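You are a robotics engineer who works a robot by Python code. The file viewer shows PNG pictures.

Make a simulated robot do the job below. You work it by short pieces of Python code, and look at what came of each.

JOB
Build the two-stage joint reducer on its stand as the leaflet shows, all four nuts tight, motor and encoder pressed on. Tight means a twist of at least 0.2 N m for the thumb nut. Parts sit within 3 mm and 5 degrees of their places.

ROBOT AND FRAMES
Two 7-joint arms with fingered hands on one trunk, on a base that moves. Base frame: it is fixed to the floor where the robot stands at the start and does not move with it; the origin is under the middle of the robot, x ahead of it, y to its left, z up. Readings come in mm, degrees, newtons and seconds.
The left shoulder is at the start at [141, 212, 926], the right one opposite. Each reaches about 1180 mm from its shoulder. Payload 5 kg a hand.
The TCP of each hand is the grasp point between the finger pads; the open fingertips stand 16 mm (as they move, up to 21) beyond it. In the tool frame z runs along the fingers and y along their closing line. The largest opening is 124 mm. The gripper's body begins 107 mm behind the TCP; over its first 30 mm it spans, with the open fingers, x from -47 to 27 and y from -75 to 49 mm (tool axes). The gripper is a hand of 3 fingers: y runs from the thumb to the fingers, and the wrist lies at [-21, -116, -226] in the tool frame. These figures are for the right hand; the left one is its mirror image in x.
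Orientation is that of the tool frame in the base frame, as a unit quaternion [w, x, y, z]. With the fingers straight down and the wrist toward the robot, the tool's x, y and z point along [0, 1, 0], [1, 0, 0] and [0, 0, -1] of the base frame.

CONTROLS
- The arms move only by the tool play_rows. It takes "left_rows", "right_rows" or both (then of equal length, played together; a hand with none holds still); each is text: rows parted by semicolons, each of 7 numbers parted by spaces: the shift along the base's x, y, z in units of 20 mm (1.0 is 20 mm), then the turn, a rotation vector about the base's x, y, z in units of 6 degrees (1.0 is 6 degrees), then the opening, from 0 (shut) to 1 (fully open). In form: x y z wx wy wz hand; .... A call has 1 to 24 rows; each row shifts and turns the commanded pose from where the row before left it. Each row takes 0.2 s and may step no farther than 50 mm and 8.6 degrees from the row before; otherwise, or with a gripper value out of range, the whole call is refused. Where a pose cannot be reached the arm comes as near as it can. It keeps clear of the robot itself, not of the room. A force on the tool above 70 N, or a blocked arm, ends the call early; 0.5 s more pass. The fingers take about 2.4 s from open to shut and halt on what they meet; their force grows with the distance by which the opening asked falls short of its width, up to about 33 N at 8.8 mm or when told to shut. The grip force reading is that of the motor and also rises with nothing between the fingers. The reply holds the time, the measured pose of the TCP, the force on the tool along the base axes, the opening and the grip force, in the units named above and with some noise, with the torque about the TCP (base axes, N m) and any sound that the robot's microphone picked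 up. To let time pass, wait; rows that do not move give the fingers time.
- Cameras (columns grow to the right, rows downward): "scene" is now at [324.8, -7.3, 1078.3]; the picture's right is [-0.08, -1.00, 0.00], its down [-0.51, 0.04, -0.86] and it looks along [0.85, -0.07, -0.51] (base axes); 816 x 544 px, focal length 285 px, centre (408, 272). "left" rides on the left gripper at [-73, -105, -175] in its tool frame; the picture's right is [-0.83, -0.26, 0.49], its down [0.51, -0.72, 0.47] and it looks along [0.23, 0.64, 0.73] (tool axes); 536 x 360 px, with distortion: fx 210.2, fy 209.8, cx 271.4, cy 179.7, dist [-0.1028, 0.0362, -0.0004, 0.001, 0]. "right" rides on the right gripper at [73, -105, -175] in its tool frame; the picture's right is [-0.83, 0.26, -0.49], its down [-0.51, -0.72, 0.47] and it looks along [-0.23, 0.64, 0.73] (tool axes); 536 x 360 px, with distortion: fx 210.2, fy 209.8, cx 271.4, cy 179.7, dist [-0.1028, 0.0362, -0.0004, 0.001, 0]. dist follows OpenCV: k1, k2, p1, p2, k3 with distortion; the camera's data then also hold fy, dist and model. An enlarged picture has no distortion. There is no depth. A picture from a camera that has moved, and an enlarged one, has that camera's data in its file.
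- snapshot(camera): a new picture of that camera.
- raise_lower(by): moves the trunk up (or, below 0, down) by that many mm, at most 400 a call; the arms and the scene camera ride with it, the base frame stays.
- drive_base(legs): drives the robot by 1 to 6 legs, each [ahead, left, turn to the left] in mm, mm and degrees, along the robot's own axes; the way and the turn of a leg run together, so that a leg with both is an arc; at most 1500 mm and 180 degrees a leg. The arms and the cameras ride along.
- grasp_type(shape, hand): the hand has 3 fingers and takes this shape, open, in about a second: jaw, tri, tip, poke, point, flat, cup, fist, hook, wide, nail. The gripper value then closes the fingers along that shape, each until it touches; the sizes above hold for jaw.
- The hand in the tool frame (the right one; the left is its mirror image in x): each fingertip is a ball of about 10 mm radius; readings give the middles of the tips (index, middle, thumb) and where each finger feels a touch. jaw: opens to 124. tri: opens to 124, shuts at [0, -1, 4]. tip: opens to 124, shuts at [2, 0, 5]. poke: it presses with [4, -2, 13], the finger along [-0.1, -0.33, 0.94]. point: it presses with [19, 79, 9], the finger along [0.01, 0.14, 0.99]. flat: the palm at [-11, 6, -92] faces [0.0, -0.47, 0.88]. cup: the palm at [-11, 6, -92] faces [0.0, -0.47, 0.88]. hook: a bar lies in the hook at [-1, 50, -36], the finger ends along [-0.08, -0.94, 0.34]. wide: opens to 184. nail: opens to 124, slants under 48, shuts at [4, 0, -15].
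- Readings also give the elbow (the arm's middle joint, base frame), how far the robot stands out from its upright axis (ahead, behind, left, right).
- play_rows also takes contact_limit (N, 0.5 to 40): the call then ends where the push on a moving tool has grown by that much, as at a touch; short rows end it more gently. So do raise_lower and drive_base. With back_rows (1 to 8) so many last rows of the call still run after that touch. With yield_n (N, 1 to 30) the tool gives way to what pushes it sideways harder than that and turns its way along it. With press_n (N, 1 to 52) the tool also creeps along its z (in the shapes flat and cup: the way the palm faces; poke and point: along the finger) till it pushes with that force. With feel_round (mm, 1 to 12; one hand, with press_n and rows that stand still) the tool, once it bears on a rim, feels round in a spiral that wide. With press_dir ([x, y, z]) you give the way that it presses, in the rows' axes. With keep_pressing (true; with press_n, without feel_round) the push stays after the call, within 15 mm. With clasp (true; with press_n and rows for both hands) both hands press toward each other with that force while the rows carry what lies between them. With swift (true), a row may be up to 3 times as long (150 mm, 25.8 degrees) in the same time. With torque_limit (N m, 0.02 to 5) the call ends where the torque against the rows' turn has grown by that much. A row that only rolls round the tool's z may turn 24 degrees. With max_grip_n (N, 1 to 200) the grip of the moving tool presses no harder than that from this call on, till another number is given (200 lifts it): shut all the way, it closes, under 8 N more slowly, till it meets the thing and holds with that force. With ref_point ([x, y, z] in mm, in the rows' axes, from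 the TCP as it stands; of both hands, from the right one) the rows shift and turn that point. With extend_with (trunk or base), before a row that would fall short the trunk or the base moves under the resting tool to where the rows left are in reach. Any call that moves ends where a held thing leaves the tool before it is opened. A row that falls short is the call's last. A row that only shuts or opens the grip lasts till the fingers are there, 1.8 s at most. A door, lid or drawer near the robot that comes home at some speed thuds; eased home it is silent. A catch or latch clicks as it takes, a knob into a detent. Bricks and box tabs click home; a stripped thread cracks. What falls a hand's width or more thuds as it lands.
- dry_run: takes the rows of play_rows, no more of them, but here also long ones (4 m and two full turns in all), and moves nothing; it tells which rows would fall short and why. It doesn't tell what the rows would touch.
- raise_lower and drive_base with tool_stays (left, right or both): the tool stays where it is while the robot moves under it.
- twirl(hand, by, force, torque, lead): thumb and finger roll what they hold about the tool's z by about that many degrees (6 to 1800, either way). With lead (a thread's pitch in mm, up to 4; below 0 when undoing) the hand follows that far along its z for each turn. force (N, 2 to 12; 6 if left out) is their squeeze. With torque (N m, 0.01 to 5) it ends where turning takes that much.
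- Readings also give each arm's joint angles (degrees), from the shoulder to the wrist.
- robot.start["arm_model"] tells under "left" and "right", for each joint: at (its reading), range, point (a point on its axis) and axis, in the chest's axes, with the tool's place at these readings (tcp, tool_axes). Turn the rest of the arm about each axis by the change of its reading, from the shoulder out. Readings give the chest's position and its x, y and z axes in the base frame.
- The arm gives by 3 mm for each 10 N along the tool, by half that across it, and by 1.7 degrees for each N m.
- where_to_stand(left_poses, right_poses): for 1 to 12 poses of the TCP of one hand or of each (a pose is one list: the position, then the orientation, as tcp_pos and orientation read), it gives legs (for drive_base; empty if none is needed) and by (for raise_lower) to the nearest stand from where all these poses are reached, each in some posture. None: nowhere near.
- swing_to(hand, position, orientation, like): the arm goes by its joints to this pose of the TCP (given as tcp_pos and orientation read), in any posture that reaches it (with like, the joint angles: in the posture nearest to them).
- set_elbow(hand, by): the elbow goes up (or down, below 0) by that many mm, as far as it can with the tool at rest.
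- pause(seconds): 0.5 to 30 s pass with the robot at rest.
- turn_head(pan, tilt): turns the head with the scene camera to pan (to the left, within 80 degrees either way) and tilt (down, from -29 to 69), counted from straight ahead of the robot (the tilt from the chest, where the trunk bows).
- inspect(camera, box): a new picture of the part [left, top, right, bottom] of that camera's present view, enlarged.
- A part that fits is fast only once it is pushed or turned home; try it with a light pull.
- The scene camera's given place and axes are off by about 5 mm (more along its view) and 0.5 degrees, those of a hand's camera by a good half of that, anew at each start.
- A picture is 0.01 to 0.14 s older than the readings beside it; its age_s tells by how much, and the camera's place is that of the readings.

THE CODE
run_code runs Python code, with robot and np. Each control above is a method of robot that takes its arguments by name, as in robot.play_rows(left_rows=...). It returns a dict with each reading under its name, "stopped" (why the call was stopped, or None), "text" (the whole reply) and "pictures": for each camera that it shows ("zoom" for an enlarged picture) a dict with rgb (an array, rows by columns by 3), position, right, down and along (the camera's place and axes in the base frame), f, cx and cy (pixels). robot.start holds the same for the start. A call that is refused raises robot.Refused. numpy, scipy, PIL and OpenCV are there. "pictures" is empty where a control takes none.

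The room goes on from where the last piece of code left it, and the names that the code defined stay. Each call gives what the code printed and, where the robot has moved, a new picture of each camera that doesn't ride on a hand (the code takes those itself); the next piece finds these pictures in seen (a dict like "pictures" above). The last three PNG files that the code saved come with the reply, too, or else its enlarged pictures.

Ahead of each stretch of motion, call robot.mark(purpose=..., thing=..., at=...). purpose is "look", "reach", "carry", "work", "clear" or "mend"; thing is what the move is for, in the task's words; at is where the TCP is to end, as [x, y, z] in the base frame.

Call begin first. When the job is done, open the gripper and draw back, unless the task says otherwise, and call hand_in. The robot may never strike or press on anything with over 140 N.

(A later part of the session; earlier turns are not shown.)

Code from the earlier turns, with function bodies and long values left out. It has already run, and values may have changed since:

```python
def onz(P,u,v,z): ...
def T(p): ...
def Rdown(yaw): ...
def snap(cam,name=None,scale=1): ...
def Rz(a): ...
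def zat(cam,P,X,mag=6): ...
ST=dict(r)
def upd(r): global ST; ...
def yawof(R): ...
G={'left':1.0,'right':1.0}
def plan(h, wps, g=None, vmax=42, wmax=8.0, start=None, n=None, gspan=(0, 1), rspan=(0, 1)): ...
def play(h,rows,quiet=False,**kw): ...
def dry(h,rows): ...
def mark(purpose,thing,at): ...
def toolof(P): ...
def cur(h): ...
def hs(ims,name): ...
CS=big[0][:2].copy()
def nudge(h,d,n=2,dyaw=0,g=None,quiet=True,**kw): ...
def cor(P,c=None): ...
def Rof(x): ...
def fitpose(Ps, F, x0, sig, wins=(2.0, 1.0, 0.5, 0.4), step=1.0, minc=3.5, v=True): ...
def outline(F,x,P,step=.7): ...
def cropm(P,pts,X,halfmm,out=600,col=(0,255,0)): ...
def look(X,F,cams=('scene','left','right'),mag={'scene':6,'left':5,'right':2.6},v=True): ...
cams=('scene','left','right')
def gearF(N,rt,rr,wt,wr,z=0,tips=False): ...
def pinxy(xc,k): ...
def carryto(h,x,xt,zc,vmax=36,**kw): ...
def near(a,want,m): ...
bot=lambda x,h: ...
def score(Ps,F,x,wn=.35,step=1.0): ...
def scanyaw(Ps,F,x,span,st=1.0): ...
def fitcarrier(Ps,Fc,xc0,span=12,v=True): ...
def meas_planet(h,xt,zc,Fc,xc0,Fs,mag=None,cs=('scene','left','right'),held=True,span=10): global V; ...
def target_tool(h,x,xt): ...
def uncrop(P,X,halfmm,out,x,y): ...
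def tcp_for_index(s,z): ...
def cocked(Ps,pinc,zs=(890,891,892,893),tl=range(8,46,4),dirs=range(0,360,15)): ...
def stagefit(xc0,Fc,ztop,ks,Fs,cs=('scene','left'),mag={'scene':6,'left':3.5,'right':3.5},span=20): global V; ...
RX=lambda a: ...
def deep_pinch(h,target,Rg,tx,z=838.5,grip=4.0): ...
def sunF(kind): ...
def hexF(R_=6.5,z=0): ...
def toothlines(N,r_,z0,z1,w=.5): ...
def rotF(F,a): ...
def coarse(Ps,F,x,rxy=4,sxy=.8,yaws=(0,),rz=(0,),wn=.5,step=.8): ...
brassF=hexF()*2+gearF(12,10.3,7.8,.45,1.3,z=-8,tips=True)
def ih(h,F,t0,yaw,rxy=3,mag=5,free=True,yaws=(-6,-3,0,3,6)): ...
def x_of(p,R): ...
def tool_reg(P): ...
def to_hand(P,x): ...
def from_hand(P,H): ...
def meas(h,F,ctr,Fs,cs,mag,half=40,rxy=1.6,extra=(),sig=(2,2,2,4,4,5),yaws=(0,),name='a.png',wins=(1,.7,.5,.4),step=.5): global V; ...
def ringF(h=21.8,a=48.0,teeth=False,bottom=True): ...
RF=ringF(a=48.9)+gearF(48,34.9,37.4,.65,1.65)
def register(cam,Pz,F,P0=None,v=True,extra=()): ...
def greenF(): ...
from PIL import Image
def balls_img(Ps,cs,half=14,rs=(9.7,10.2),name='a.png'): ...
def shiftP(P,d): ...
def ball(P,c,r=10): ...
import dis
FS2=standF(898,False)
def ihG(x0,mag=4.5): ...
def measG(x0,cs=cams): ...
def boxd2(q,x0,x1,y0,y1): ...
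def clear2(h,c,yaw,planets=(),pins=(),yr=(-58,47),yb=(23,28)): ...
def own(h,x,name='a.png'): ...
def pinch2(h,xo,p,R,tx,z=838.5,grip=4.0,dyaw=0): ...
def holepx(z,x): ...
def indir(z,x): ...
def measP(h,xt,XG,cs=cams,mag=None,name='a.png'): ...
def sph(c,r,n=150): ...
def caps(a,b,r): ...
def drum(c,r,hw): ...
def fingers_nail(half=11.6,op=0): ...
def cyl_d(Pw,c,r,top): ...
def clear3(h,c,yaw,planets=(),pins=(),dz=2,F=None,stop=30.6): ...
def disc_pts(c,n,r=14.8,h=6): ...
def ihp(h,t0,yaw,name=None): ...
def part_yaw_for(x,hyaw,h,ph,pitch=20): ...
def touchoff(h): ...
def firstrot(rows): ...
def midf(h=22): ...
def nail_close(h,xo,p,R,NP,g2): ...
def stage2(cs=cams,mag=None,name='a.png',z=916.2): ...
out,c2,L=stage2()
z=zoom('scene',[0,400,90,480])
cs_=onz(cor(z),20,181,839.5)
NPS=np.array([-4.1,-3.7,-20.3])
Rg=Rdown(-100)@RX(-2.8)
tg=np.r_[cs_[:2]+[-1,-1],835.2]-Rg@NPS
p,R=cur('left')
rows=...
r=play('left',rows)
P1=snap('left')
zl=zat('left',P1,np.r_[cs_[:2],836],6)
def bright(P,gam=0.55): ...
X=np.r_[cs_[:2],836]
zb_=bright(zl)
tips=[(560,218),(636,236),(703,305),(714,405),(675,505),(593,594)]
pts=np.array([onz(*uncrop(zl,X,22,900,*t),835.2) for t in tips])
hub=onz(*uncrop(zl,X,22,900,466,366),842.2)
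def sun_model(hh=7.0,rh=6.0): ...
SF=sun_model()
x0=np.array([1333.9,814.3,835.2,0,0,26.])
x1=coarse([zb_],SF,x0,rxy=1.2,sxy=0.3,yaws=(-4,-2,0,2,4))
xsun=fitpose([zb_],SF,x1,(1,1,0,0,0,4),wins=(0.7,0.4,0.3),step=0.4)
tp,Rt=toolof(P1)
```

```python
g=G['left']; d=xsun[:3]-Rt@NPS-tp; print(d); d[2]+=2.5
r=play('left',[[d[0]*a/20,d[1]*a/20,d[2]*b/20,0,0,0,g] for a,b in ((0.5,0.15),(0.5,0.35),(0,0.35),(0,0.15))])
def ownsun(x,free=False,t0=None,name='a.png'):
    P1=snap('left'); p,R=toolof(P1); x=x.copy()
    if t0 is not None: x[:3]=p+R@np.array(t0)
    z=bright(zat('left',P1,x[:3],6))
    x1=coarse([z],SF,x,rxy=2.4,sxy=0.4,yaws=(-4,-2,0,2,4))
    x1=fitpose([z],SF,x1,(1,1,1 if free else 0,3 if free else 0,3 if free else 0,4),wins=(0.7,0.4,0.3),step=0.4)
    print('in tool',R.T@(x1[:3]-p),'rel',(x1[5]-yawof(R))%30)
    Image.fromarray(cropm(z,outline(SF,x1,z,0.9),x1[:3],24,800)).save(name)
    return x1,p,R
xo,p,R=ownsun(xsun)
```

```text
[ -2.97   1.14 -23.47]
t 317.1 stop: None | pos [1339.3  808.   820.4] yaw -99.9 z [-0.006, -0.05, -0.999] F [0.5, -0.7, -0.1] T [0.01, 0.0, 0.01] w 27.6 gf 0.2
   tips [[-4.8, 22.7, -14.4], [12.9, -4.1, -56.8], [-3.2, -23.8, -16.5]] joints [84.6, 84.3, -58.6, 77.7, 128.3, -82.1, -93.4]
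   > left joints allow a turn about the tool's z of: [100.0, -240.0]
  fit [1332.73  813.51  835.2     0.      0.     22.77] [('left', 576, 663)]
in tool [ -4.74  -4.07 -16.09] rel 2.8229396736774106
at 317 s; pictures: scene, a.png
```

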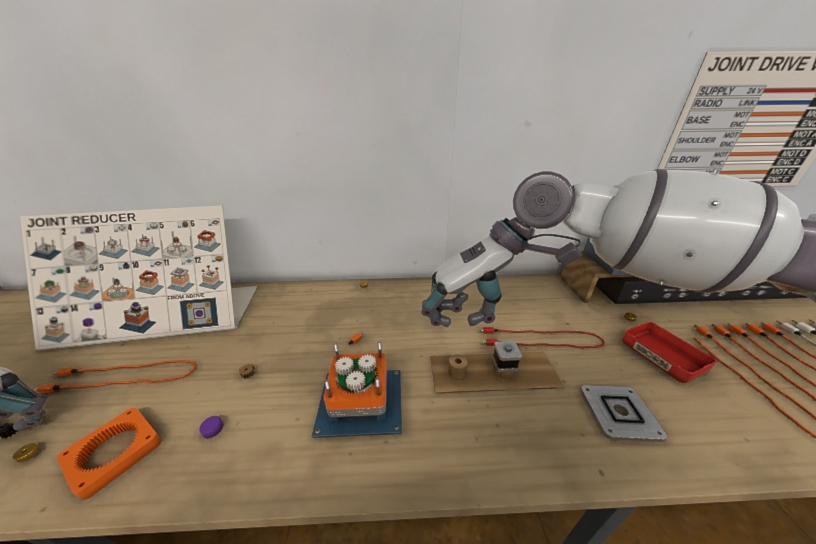

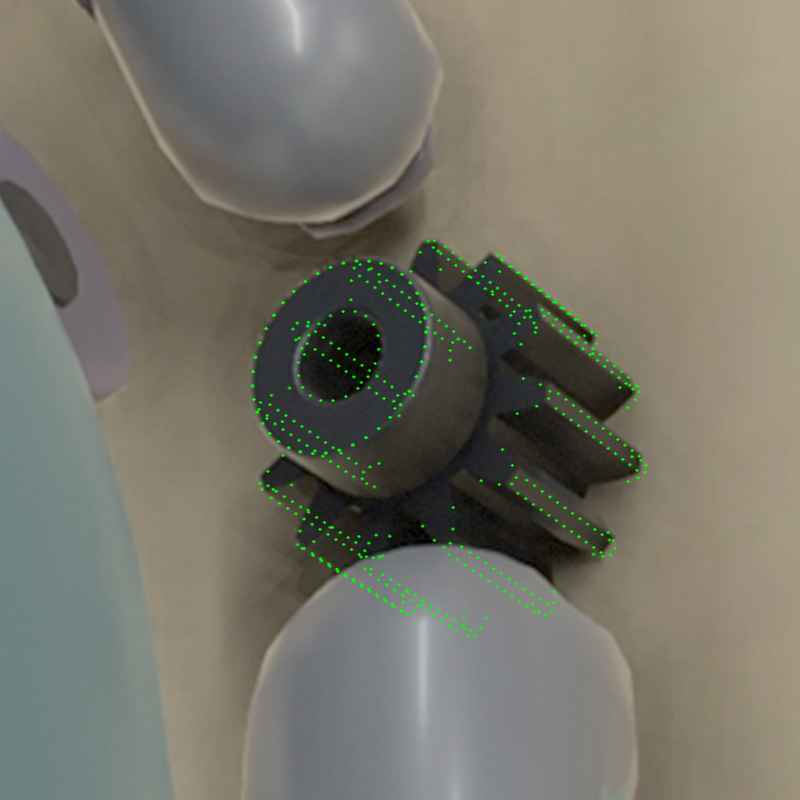

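```python
d=R@np.array([-1.0,-0.3,0])
r=play('left',[[d[0]/20,d[1]/20,-3.0/20,0,0,0,g]],quiet=True)
r=play('left',[[0,0,-0.05,0,0,0,g],[0,0,0,0,0,0,g],[0,0,0,0,0,0,g]],press_n=4); touchoff('left')
g2=11.5/124
r=play('left',[[0,0,0,0,0,0,g2]]*3,press_n=4,max_grip_n=10); touchoff('left')
xa,p,R=ownsun(xo,t0=(-3.7,-3.7,-21.3),free=True)
```

```text
t 318.7 stop: None | pos [1337.2  808.6  814.9] yaw -99.9 z [-0.004, -0.048, -0.999] F [0.0, 1.5, 3.7] T [0.1, 0.0, 0.05] w 27.5 gf 0.0
   tips [[-4.8, 22.7, -14.4], [12.9, -4.1, -56.8], [-3.2, -24.3, -16.5]] joints [84.1, 84.4, -58.7, 77.8, 128.3, -81.7, -93.8]
   > left_mean force: [0.15, 0.93, 2.96]
   > left_touch: [-, -, [-2.6, -24.2, -5.7]]
   > right_mean force: [-0.05, 0.05, 0.55]
   > left joints allow a turn about the tool's z of: [100.0, -80.0]
touch-tip idx None thumb [ 0.6  0.1 10.8] gf 0.0 w 27.5 tips [ -4.8  22.7 -14.4] [ -3.2 -24.3 -16.5]
t 320.2 stop: None | pos [1337.6  807.6  813.4] yaw -100.0 z [-0.006, -0.048, -0.999] F [0.1, 0.8, 2.9] T [0.01, 0.0, 0.0] w 14.2 gf 9.9
   tips [[-6.3, 13.8, -15.4], [12.7, -4.5, -62.6], [-3.1, -17.8, -18.1]] joints [84.0, 84.3, -58.7, 77.7, 128.3, -81.6, -93.8]
   > left_mean force: [0.32, 0.59, 3.53]
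   > left_touch: [[-5.0, 6.9, -15.2], -, [-4.4, -11.8, -14.8]]
   > right_mean force: [0.15, 0.12, -0.23]
   > left joints allow a turn about the tool's z of: [100.0, -80.0]
touch-tip idx [ 1.3 -6.9  0.2] thumb [-1.3  6.   3.3] gf 9.9 w 14.2 tips [ -6.3  13.8 -15.4] [ -3.1 -17.8 -18.1]
  fit [1333.15  814.07  834.27    0.1    -0.36   24.16] [('left', 524, 615)]
in tool [ -3.61  -4.14 -21.1 ] rel 4.259869269509323
at 320 s; pictures: scene, a.png
```

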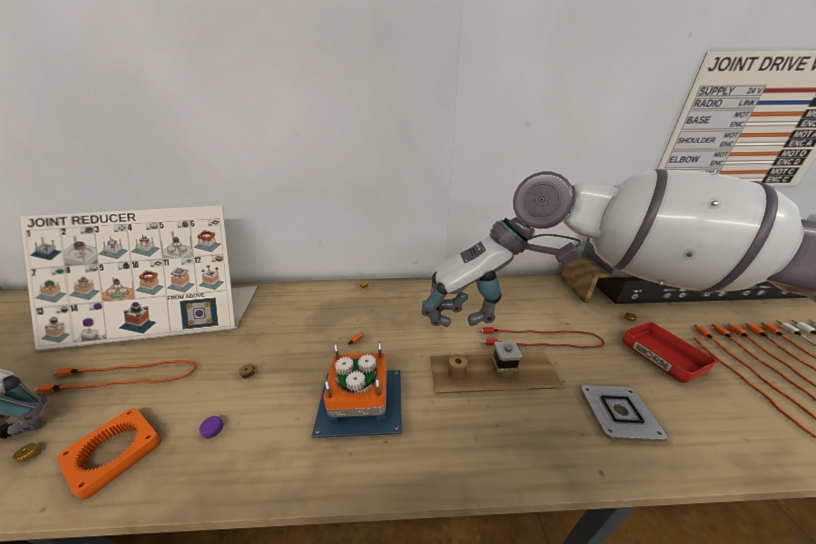

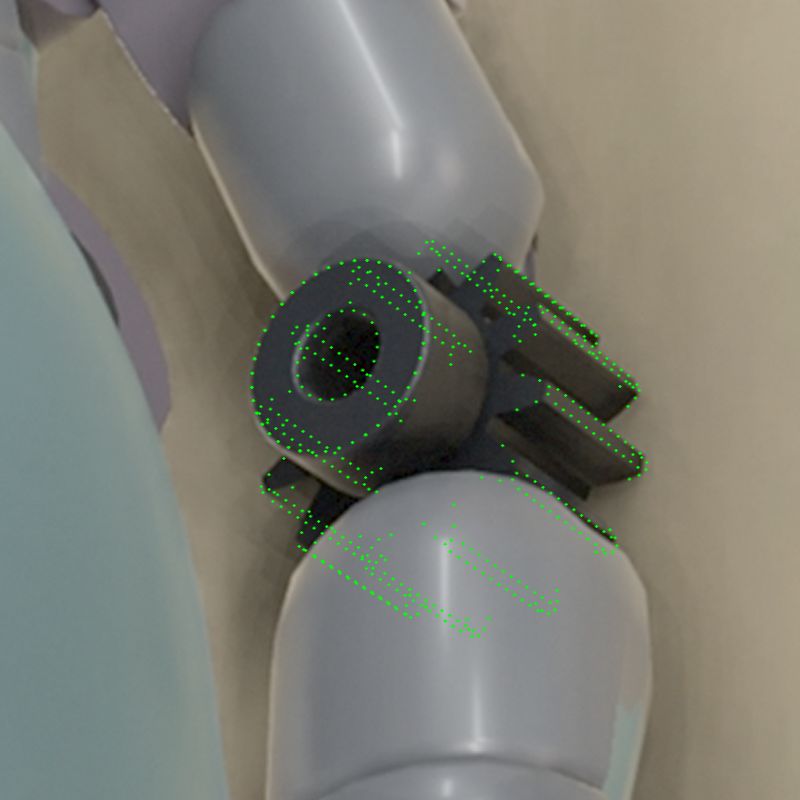

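```python
mark('carry','black sun gear',[CS[0],CS[1],908])
g=G['left']
r=play('left',[[0,0,0.15,0,0,0,g],[0,0,0.35,0,0,0,g],[0,0,0.4,0,0,0,g]],max_grip_n=200); touchoff('left')
xb,p,R=ownsun(xa,t0=(-3.6,-4.1,-21.0),free=True)
```

```text
t 321.3 stop: None | pos [1336.8  809.6  831. ] yaw -100.0 z [-0.004, -0.05, -0.999] F [0.3, 0.0, -0.6] T [-0.05, -0.01, -0.01] w 12.1 gf 2.6
   tips [[-5.1, 14.8, -13.4], [13.4, -4.9, -68.2], [-3.2, -19.2, -17.4]] joints [84.7, 84.7, -57.7, 78.2, 128.1, -82.9, -92.6]
   > left_touch: [[-4.0, 7.2, -14.1], -, [-3.5, -10.0, -16.4]]
   > left joints allow a turn about the tool's z of: [100.0, -240.0]
touch-tip idx [ 1.1 -7.6 -0.7] thumb [-0.3  9.2  1. ] gf 2.6 w 12.1 tips [ -5.1  14.8 -13.4] [ -3.2 -19.2 -17.4]
  fit [1332.59  815.73  852.06    1.06   -0.01   26.86] [('left', 489, 600)]
in tool [ -4.18  -5.07 -21.21] rel 6.909137100952989
at 321 s; pictures: scene, a.png
```

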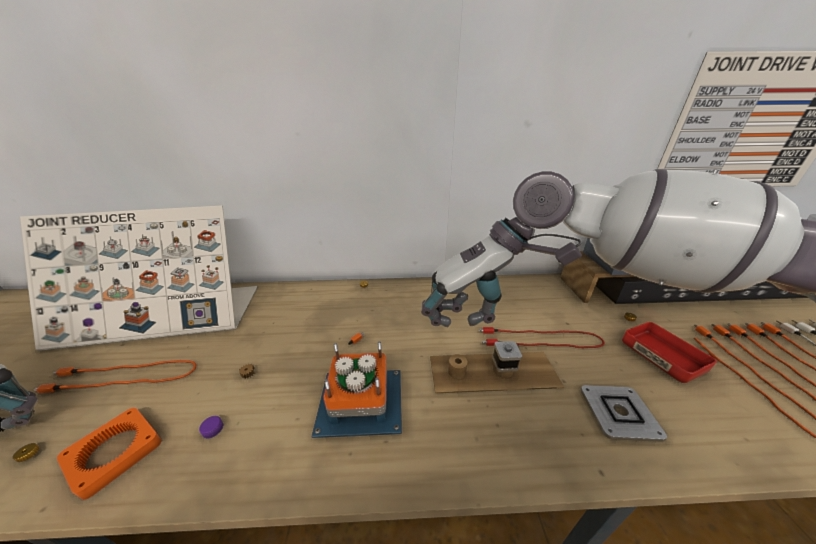

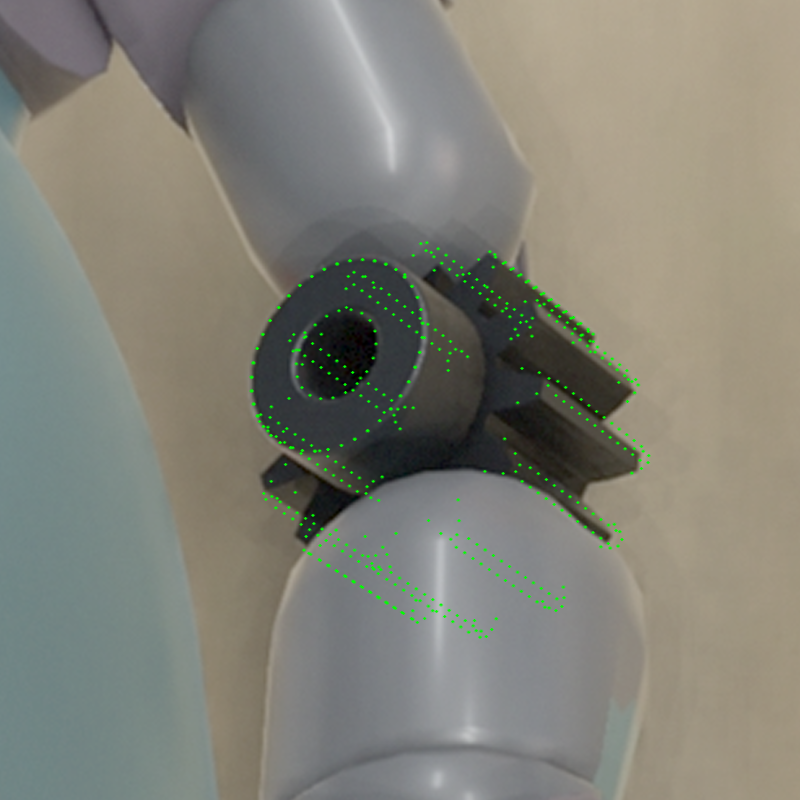

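```python
xx=xb.copy(); xx[3:5]=[0.5,0]; xx[5]=26.0
xt=np.array([c2[0],c2[1],933.5,0,0,11.5])
pt,Rt_=target_tool('left',xx,xt); p,R=cur('left')
rows=plan('left',[(np.array([1322,770,856.]),None),(np.array([1265,600,900.]),None),(np.array([1200,400,937.]),None),(np.r_[pt[:2]+np.array([8,25]),937],None),(np.r_[pt[:2],930],None),(pt,Rt_)],vmax=33,rspan=(0.05,0.8),start=(p,R)); print(len(rows),pt,yawof(Rt_))
assert dry('left',rows[:24])
r=play('left',rows); touchoff('left')
def measS(x0,cs=cams,mag=None,name='a.png',planets=True):
    mag=mag or {'scene':6,'left':4.5,'right':5}
    ctr=np.r_[CS[:2],x0[2]-8]
    L=look(ctr,FS2,cams=cs,mag=mag,v=False); Ps=[bright(L[c]) for c in cs]
    x1=coarse(Ps,SF,x0,rxy=3.2,sxy=0.4,rz=(-3,-1.5,0,1.5,3))
    x1=coarse(Ps,SF,x1,rxy=0.4,sxy=0.4,yaws=(-9,-6,-3,0,3,6,9),rz=(-0.7,0,0.7))
    x1=fitpose(Ps,SF,x1,(1,1,1,3,3,4),wins=(0.7,0.4,0.3),step=0.4)
    hs([cropm(P,outline(SF,x1,P,0.9),ctr,30,600) for P in Ps],name)
    print('sun',x1,'bottom',bot(x1,12),'gap angle',(x1[5]+15)%30)
    return x1,L
if r['stopped'] is None: x,L=measS(xt)
```

```text
26 [1144.33  246.07  912.63] -114.55075094653503
t 327.4 stop: None | pos [1145.5  245.2  911.2] yaw -114.3 z [-0.022, -0.055, -0.998] F [0.1, -0.3, -1.0] T [-0.02, -0.01, -0.01] w 11.4 gf 0.9
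   tips [[-5.1, 14.8, -13.4], [13.0, -4.0, -58.8], [-3.3, -19.3, -16.1]] joints [100.2, 48.2, -62.2, 116.8, 100.9, -70.6, -31.6]
   > left_touch: [[-3.9, 7.0, -13.7], -, [-4.2, -10.7, -14.7]]
   > left joints allow a turn about the tool's z of: [160.0, -170.0]
touch-tip idx [ 1.2 -7.8 -0.3] thumb [-0.9  8.6  1.4] gf 0.9 w 11.4 tips [ -5.1  14.8 -13.4] [ -3.3 -19.3 -16.1]
  fit [1144.88  250.4   931.31   -0.81    0.39   10.95] [('scene', 545, 842), ('left', 515, 700), ('right', 38, 120)]
sun [1144.88  250.4   931.31   -0.81    0.39   10.95] bottom [1144.8   250.23  919.31] gap angle 25.945007827507823
at 327 s; pictures: scene, a.png
```

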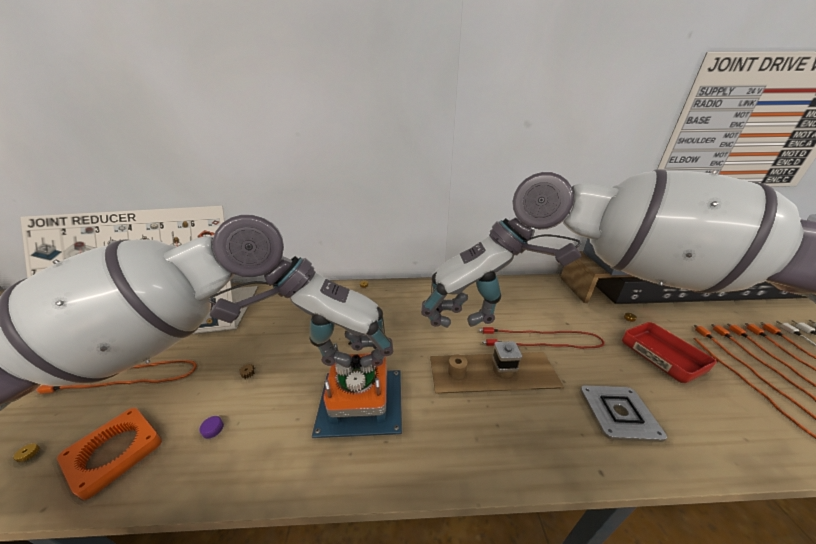

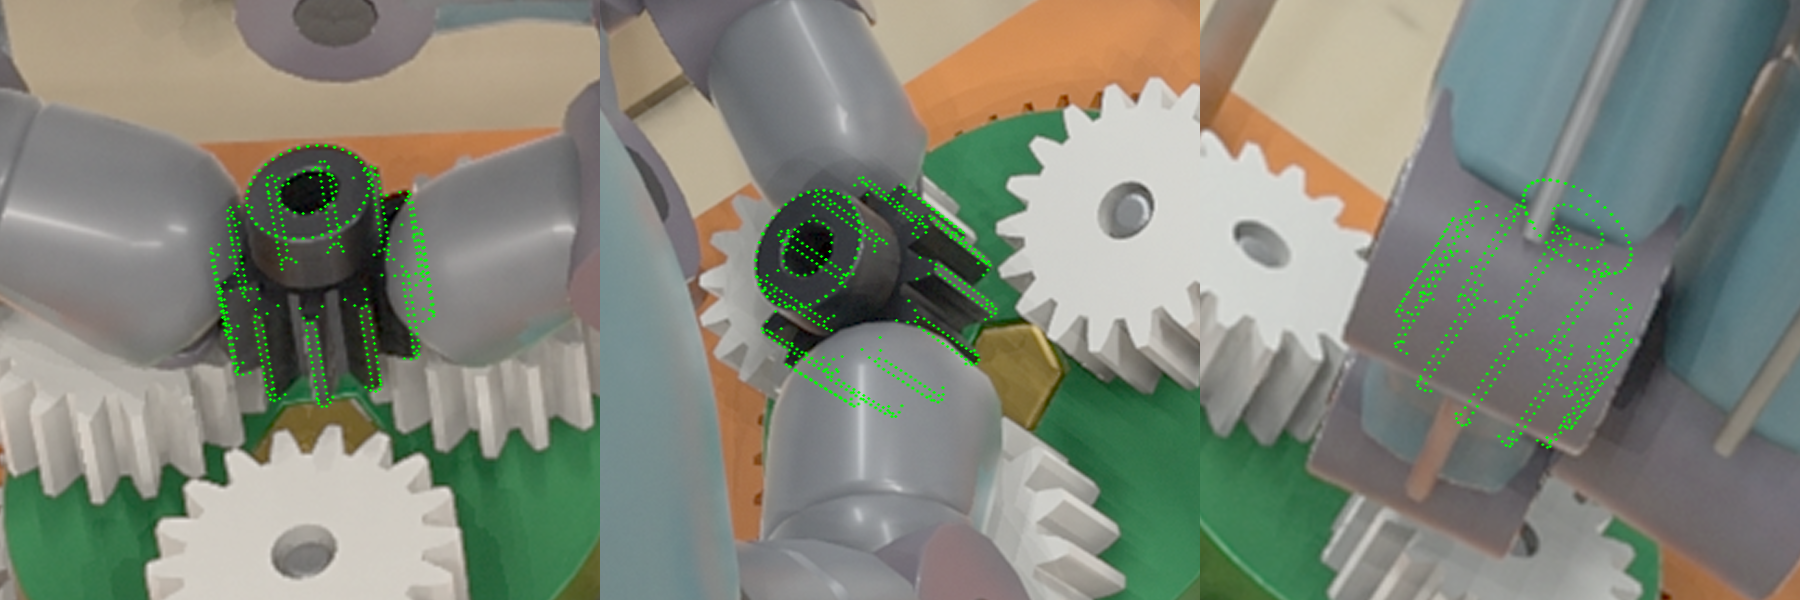

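```python
d=np.r_[(c2-bot(x,12)[:2])*0.92,-0.8]
r=nudge('left',d,n=2,dyaw=1.0); touchoff('left')
x1=x.copy(); x1[:3]+=d; x1[5]+=1.0
x,L=measS(x1,cs=('scene','left')); print(c2)
```

```text
touch-tip idx [ 1.2 -8.1 -0.3] thumb [-0.6  8.8  0.9] gf 1.1 w 11.4 tips [ -5.1  14.8 -13.4] [ -3.3 -19.3 -16.1]
  fit [1143.59  253.1   930.11   -1.13   -0.4    11.79] [('scene', 446, 815), ('left', 463, 696)]
sun [1143.59  253.1   930.11   -1.13   -0.4    11.79] bottom [1143.67  252.87  918.12] gap angle 26.791674765784975
[1143.07  253.54]
at 328 s; pictures: scene, a.png
```

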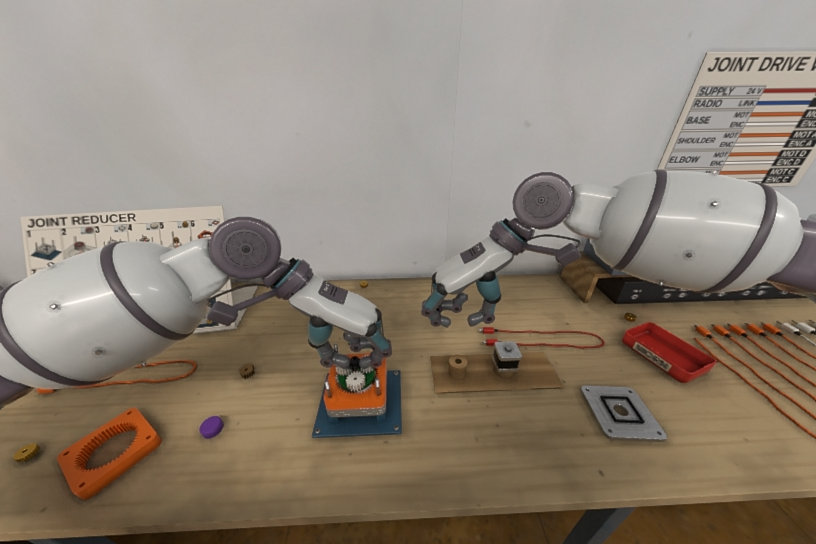

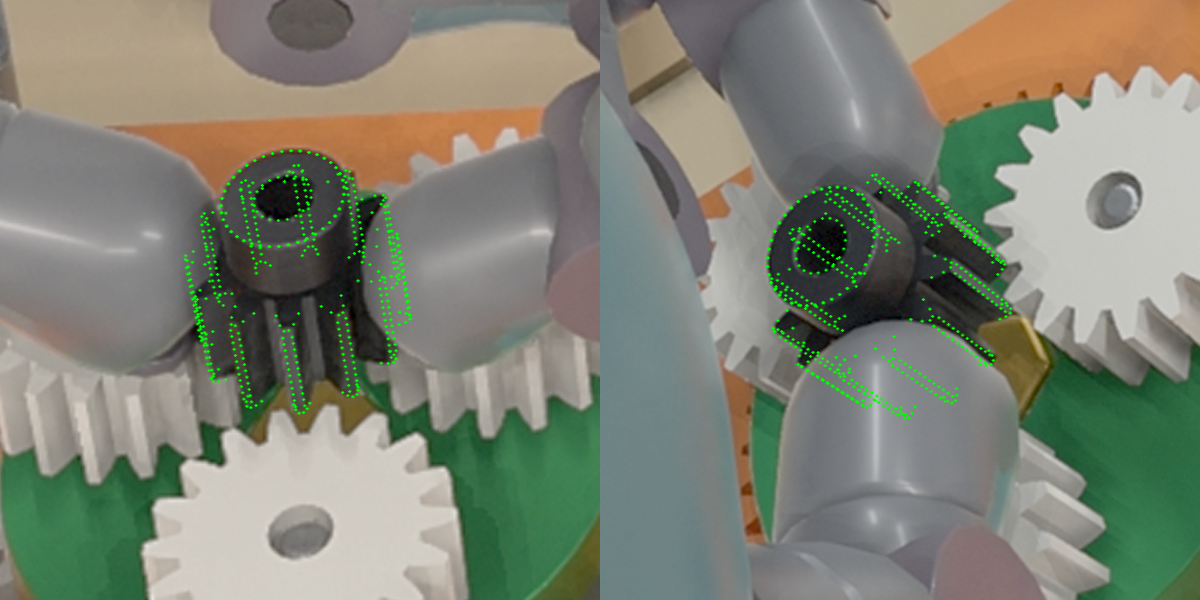

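```python
d=np.array([-0.55,0.6,-1.7])
r=nudge('left',d,n=2,dyaw=0.4,contact_limit=2); touchoff('left')
x1=x.copy(); x1[:3]+=d; x1[5]+=0.4
x,L=measS(x1,cs=('scene','left')); print(c2)
```

```text
touch-tip idx [-0.1 -7.7 -0.7] thumb [-0.6  9.7  0.8] gf 1.3 w 11.4 tips [ -5.1  14.8 -13.4] [ -3.3 -19.3 -16.1]
  fit [1142.24  253.77  929.33   -1.      0.39   11.92] [('scene', 521, 821), ('left', 546, 703)]
sun [1142.24  253.77  929.33   -1.      0.39   11.92] bottom [1142.16  253.56  917.33] gap angle 26.91983210664241
[1143.07  253.54]
at 329 s; pictures: scene, a.png
```

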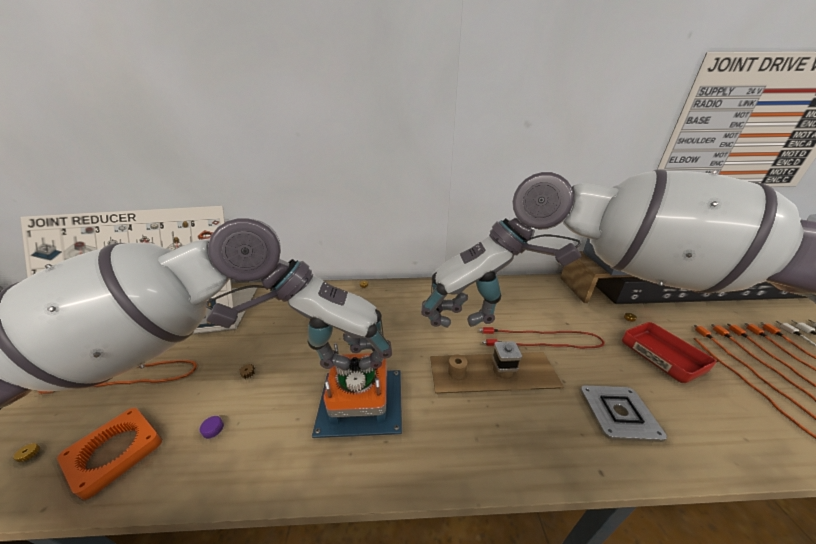

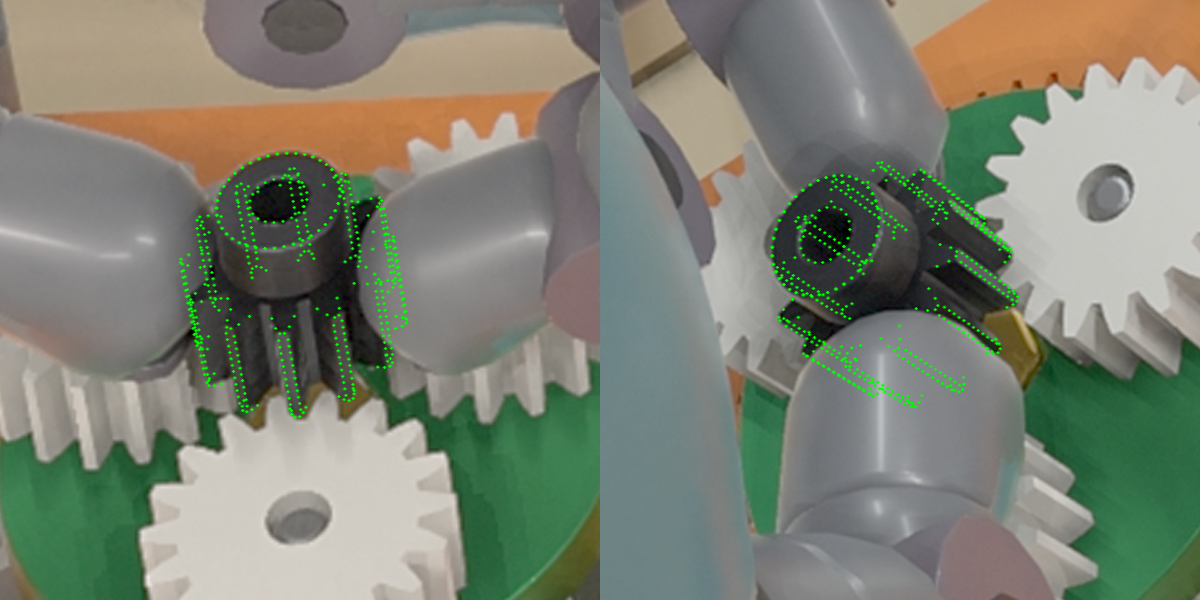

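```python
g=G['left']
r=play('left',[[0.2/20,0,-0.6/20,0,0,0,g]]*2,contact_limit=1.5); touchoff('left')
mark('clear','black sun gear',[1150,260,945])
go=22/124
r=play('left',[[0,0,0,0,0,0,go]]*2+[[0,0,0.3,0,0,0,go],[0,0,0.6,0,0,0,go]])
x1=x.copy(); x1[2]=916.3; x1[:2]=c2
x,L=measS(x1,cs=('scene','left','right'))
```

```text
t 329.4 stop: None | pos [1143.2  247.9  907.7] yaw -113.2 z [-0.019, -0.055, -0.998] F [0.8, -0.3, 0.0] T [0.03, -0.04, -0.02] w 11.4 gf 0.8
   tips [[-5.1, 14.8, -13.4], [13.0, -4.0, -58.8], [-3.3, -19.3, -16.1]] joints [99.8, 48.9, -62.1, 117.7, 100.1, -69.9, -30.6]
   > left_touch: [[-4.5, 6.8, -14.0], -, [-4.6, -12.1, -12.6]]
   > left joints allow a turn about the tool's z of: [160.0, -170.0]
touch-tip idx [ 0.6 -8.  -0.6] thumb [-1.3  7.2  3.5] gf 0.8 w 11.4 tips [ -5.1  14.8 -13.4] [ -3.3 -19.3 -16.1]
t 331.5 stop: None | pos [1145.8  249.7  927.3] yaw -113.3 z [-0.018, -0.058, -0.998] F [-1.0, -0.7, -0.5] T [0.04, 0.0, -0.03] w 21.9 gf 0.0
   tips [[-4.0, 21.9, -13.4], [13.1, -3.2, -56.7], [-1.9, -21.9, -15.8]] joints [101.0, 48.8, -61.1, 117.6, 101.3, -71.2, -29.9]
   > left joints allow a turn about the tool's z of: [160.0, -170.0]
  fit [1141.6   253.05  916.27   -0.72    0.51    4.87] [('scene', 406, 697), ('left', 392, 557), ('right', 206, 480)]
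sun [1141.6   253.05  916.27   -0.72    0.51    4.87] bottom [1141.49  252.9   904.27] gap angle 19.870381982459016
at 332 s; pictures: scene, a.png
```

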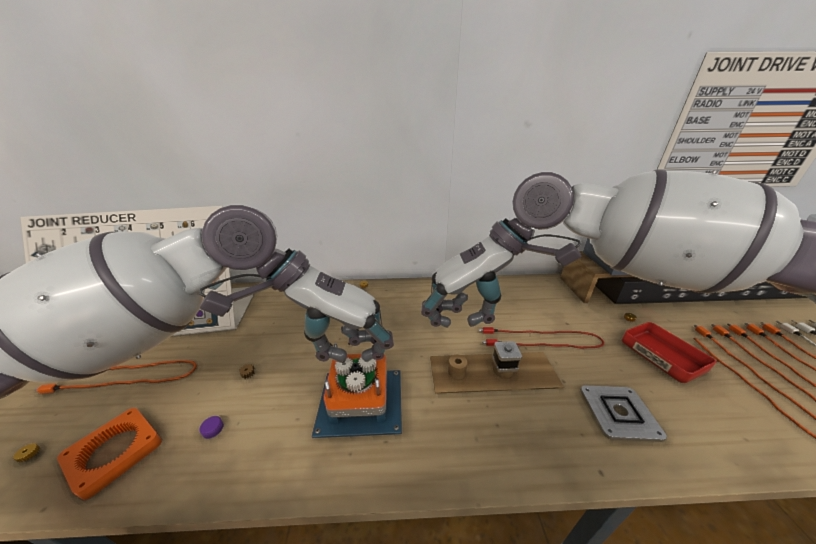

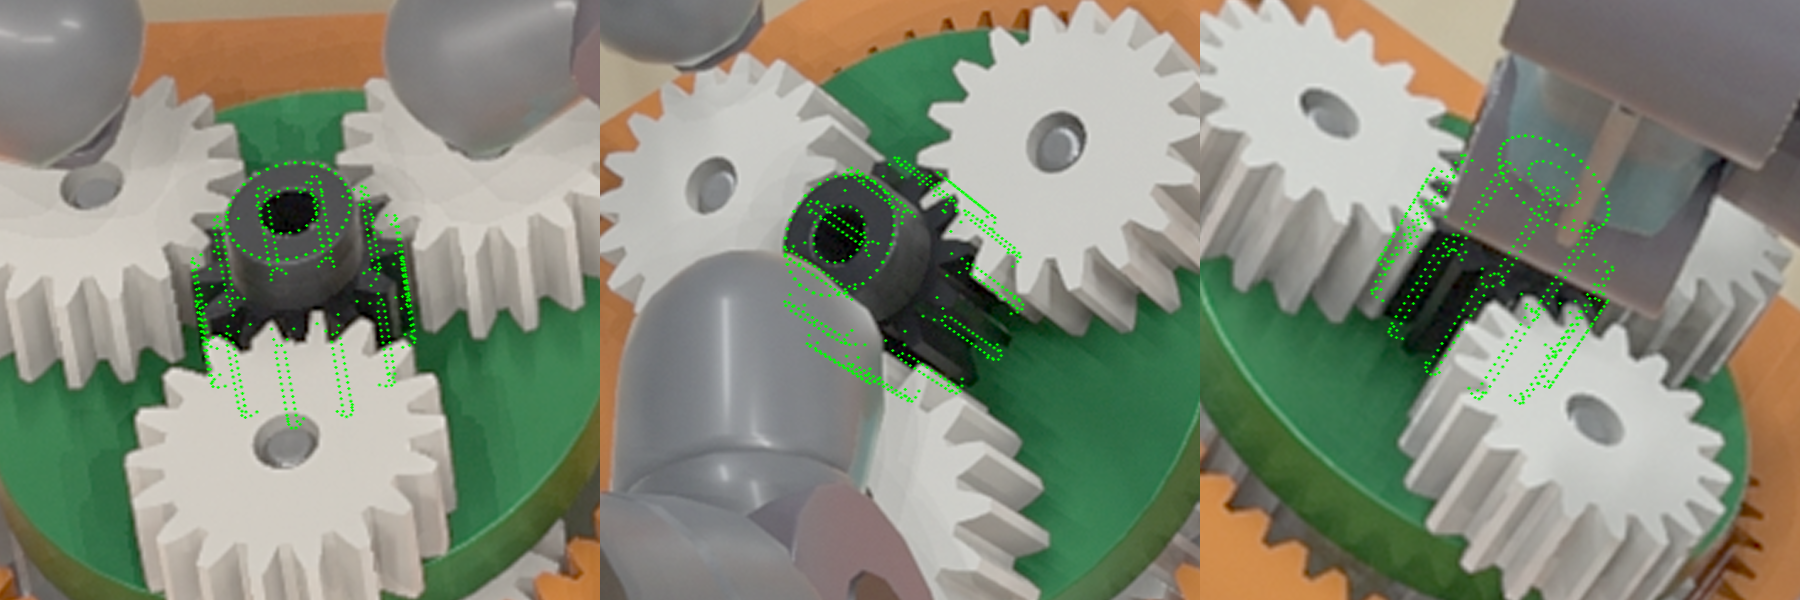

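```python
XS=x.copy()
print([ (i.argval) for i in dis.get_instructions(ringF) if i.opname.startswith('LOAD')])
print(len(RF),[f[0] for f in RF][:30])
p,R=cur('left')
r=play('left',plan('left',[(p+np.array([2,10,28.]),None),(np.array([1175,360,962.]),Rdown(-100))],vmax=36,start=(p,R)),quiet=True)
mark('reach','second ring gear',[1221,635,840])
r=robot.grasp_type(shape='tri',hand='left'); upd(r); G['left']=1.0
print(ST['left_fingertips'])
out,c2,L=stage2(cs=('scene','right'),name='a.png')
P0=snap('scene'); z=zat('scene',P0,np.array([1221,635.5,845.]),4)
x0=np.array([1220.96,635.55,845.3,0,0,32.9])
xR=fitpose([z],RF,x0,(2,2,0.5,0,0,3)); print(xR)
Image.fromarray(cropm(z,outline(RF,xR,z,1.5),xR[:3],100,900)).save('b.png')
```

```text
[(1, -1), 'sx', 'sy', (1, -1), 'circ', 'sx', 38.9, 'sy', 38.9, 0, 3.2, 2, 'range', 4, 'Rz', 90, 'k', 'append', 'line', ('R', 'a'), -37, 0, ('R', 'a'), 37, 0, 'F']
108 ['circ', 'circ', 'circ', 'circ', 'circ', 'circ', 'circ', 'circ', 'line', 'line', 'line', 'line', 'line', 'line', 'line', 'line', 'line', 'line', 'line', 'line', 'line', 'line', 'line', 'line', 'line', 'line', 'line', 'line', 'line', 'line']
[[-12.4, 70.1, 3.6], [13.3, 64.4, 6.2], [-1.3, -70.6, 3.0]]
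  reg scene [ 0.95 -0.08 -0.73  0.01  0.01 -0.06] screws [0.09, 0.06, 0.03] edges [(254, 269)]
  reg right [-1.02  1.18  1.62  0.05  0.08 -0.09] screws [0.08, 0.15] edges [(187, 265)]
centre [1143.06  253.53] [-0.36  0.49]
0 r 22.75 phi 43.90 psi 14.65 want 17.62 z 916.26 tilt [ 0.02 -0.36] sun gap 27.8
1 r 22.82 phi 163.94 psi 13.45 want 17.54 z 916.32 tilt [ 0.1 -0.3] sun gap 29.7
2 r 22.77 phi 284.08 psi 16.08 want 17.32 z 916.27 tilt [ 0.03 -0.31] sun gap 26.1
  fit [1220.86  636.3   844.99    0.      0.     32.91] [('scene', 527, 648)]
[1220.86  636.3   844.99    0.      0.     32.91]
at 334 s; pictures: scene, a.png, b.png
```

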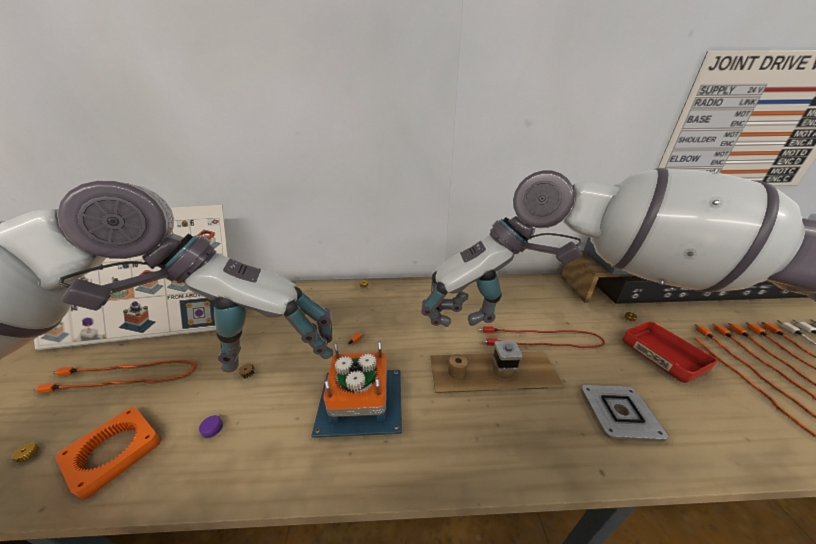

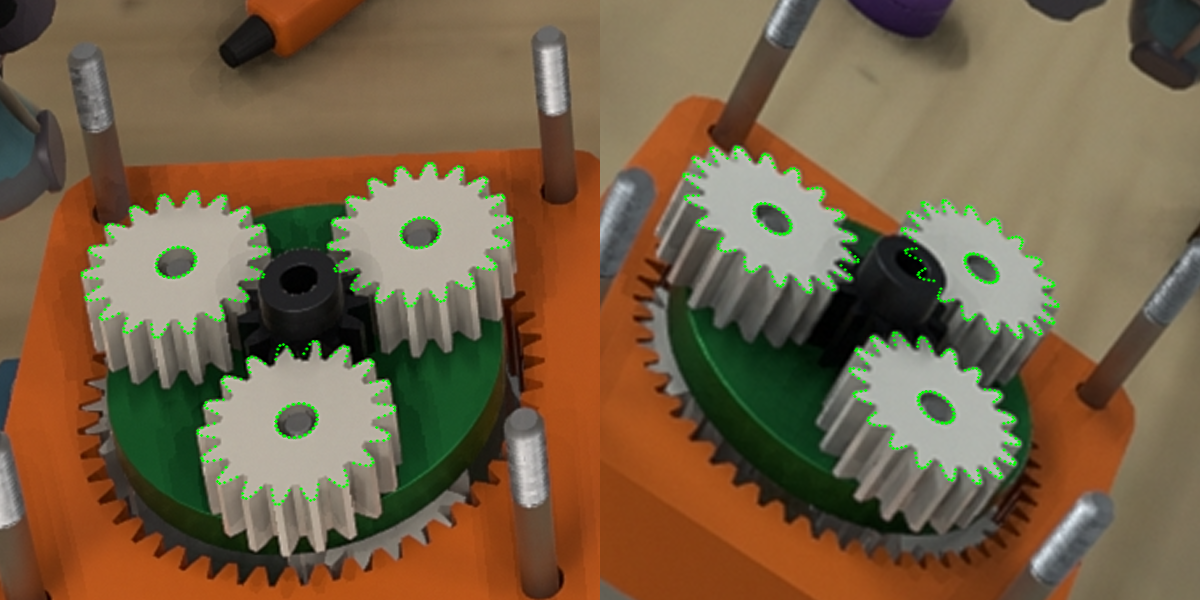

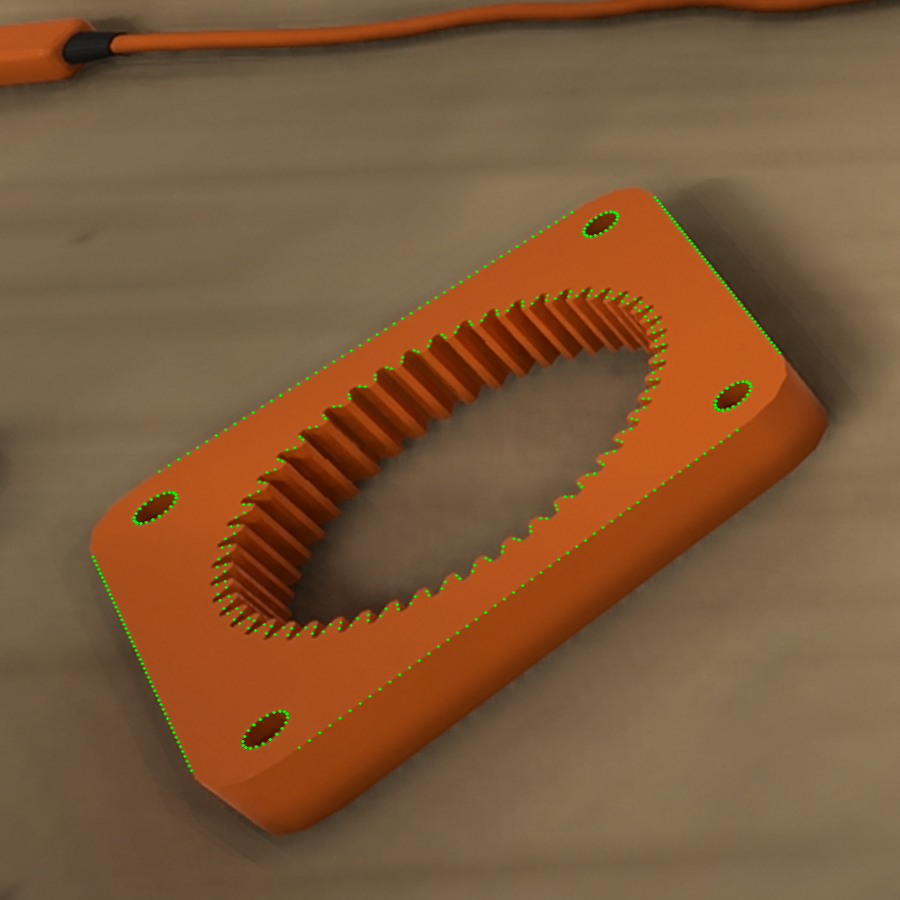

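```python
Rg=Rdown(-57.1); TR=np.array([-0.8,-4.0,0])
tg=np.r_[xR[:2]+[-0.8,-0.6],840.]-Rg@TR
p,R=cur('left')
rows=plan('left',[(np.array([1195,500,950.]),None),(tg+np.array([-3,-20,62.]),None),(tg+np.array([0,0,26.]),Rg)],vmax=40,rspan=(0.05,0.8),start=(p,R))
assert dry('left',rows)
r=play('left',rows)
P1=snap('left'); p,R=toolof(P1); zl=zat('left',P1,xR[:3],2.2)
x1=coarse([zl],RF,xR,rxy=3.2,sxy=0.8); xo=fitpose([zl],RF,x1,(2,2,0,0,0,3)); print(R.T@(xo[:3]-p),yawof(R),ST['left_fingertips'])
Image.fromarray(cropm(zl,outline(RF,xo,zl,1.5),xo[:3],90,900)).save('a.png')
```

```text
t 336.9 stop: None | pos [1223.4  633.4  867. ] yaw -57.2 z [-0.004, -0.001, -1.0] F [-0.5, 0.6, 0.3] T [-0.02, 0.02, 0.03] w 122.4 gf 0.1
   tips [[-11.6, 71.2, 3.8], [10.8, 70.9, 4.9], [0.2, -73.0, 1.9]] joints [90.6, 99.5, -66.9, 124.2, 99.0, -43.5, -16.4]
   > left joints allow a turn about the tool's z of: [180.0, -150.0]
  fit [1219.55  638.73  844.99    0.      0.     32.95] [('left', 177, 299)]
[-0.2  -6.43 23.62] -57.17770648282995 [[-11.6, 71.2, 3.8], [10.8, 70.9, 4.9], [0.2, -73.0, 1.9]]
at 337 s; pictures: scene, a.png
```

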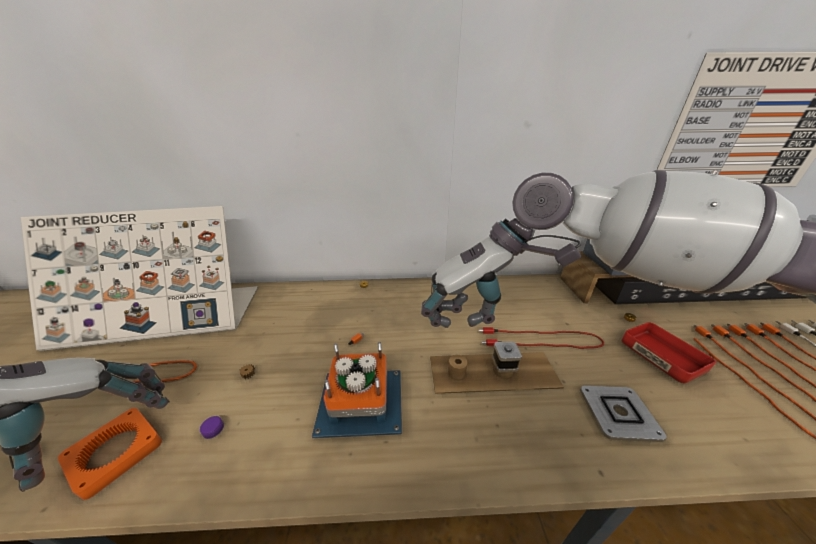

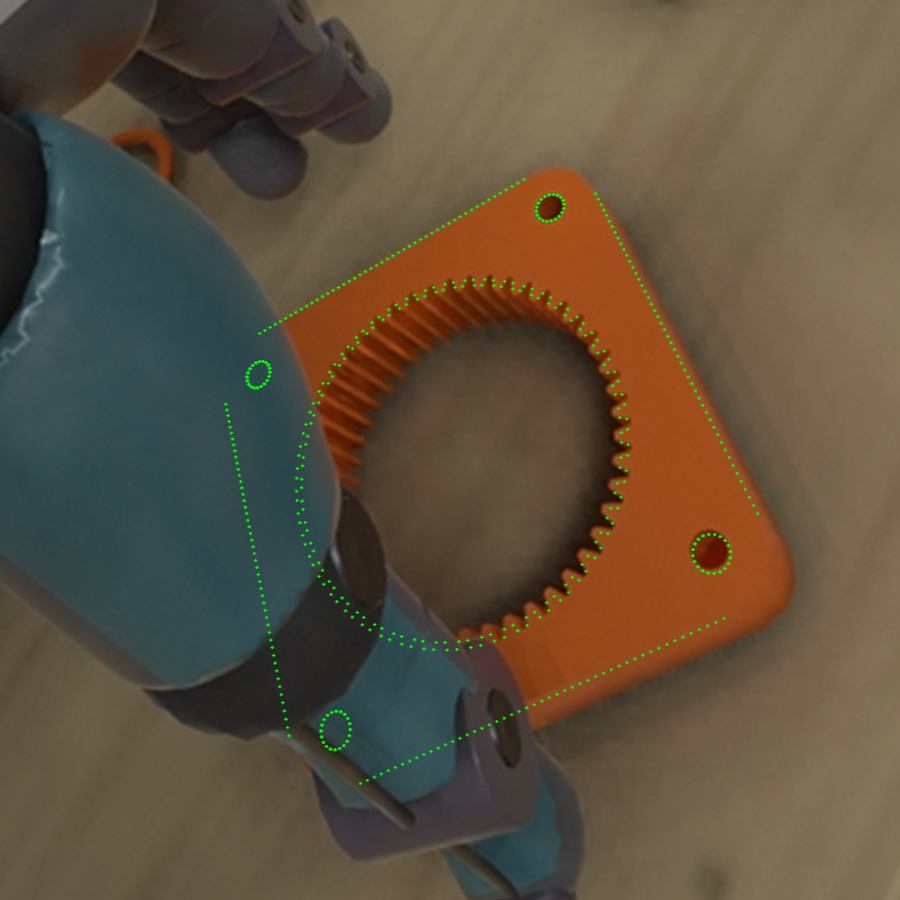

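```python
d=R@np.array([0.4,-3.3,0]); dz=-27.5
r=play('left',[[d[0]*a/20,d[1]*a/20,dz*b/20,0,0,0,g_] for a,b,g_ in ((0.5,0.15,0.97),(0.5,0.35,0.94),(0,0.35,0.92),(0,0.15,0.92))])
r=play('left',[[0]*7]*2,max_grip_n=14); print(ST['left_touch'])
mark('carry','second ring gear',[CS[0],CS[1],913])
r=play('left',[[0,0,0.2,0,0,0,0],[0,0,0.45,0,0,0,0],[0,0,0.45,0,0,0,0]])
P1=snap('left'); p,R=toolof(P1); x0=xo.copy(); x0[:3]=p+R@np.array([-0.6,-3,-4]); zl=zat('left',P1,x0[:3],2.2)
x1=coarse([zl],RF,x0,rxy=3.2,sxy=0.8,rz=(-2,0,2)); xo=fitpose([zl],RF,x1,(2,2,2,3,3,3)); print(R.T@(xo[:3]-p),yawof(R))
Image.fromarray(cropm(zl,outline(RF,xo,zl,1.5),xo[:3],80,900)).save('a.png')
```

```text
t 338.2 stop: None | pos [1221.2  636.   840.1] yaw -57.1 z [-0.001, 0.004, -1.0] F [-0.6, -1.1, 0.3] T [0.01, -0.01, -0.01] w 115.3 gf 0.1
   tips [[-12.4, 61.5, 6.9], [12.3, 67.4, 4.9], [-0.3, -68.1, 2.5]] joints [88.6, 99.2, -68.7, 123.7, 97.5, -40.3, -17.2]
   > left joints allow a turn about the tool's z of: [180.0, -120.0]
t 339.7 stop: None | pos [1221.1  636.2  840.3] yaw -57.1 z [-0.001, 0.004, -1.0] F [0.1, 0.4, 1.2] T [0.03, 0.03, 0.02] w 100.5 gf 13.7
   tips [[-11.0, 61.8, 6.9], [12.9, 57.4, 4.6], [-1.2, -54.7, 4.0]] joints [88.6, 99.2, -68.6, 123.7, 97.5, -40.4, -17.1]
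   > left_mean force: [-0.21, 0.01, 0.06]
   > left_touch: [[-12.2, 52.9, -1.2], [12.0, 50.9, 4.8], [-0.4, -46.6, 4.0]]
   > right_mean force: [-0.06, 0.1, -0.03]
   > left joints allow a turn about the tool's z of: [180.0, -120.0]
[[-12.2, 52.9, -1.2], [12.0, 50.9, 4.8], [-0.4, -46.6, 4.0]]
t 340.7 stop: None | pos [1221.9  637.6  861.9] yaw -57.1 z [-0.001, 0.004, -1.0] F [0.0, -0.5, -1.1] T [0.01, 0.01, 0.03] w 99.8 gf 14.1
   tips [[-11.0, 61.8, 6.9], [12.0, 59.4, 4.8], [-0.9, -54.2, 4.1]] joints [89.4, 99.9, -66.7, 124.2, 99.1, -42.5, -17.0]
   > left_touch: [[-12.2, 52.2, -0.6], [12.2, 51.1, 4.7], [-0.7, -45.6, 4.2]]
   > left joints allow a turn about the tool's z of: [180.0, -120.0]
  fit [1220.26  634.76  862.28   -0.27    0.2    33.47] [('left', 272, 374)]
[-0.85  1.5  -1.12] -57.187445556455785
at 341 s; pictures: scene, a.png
```

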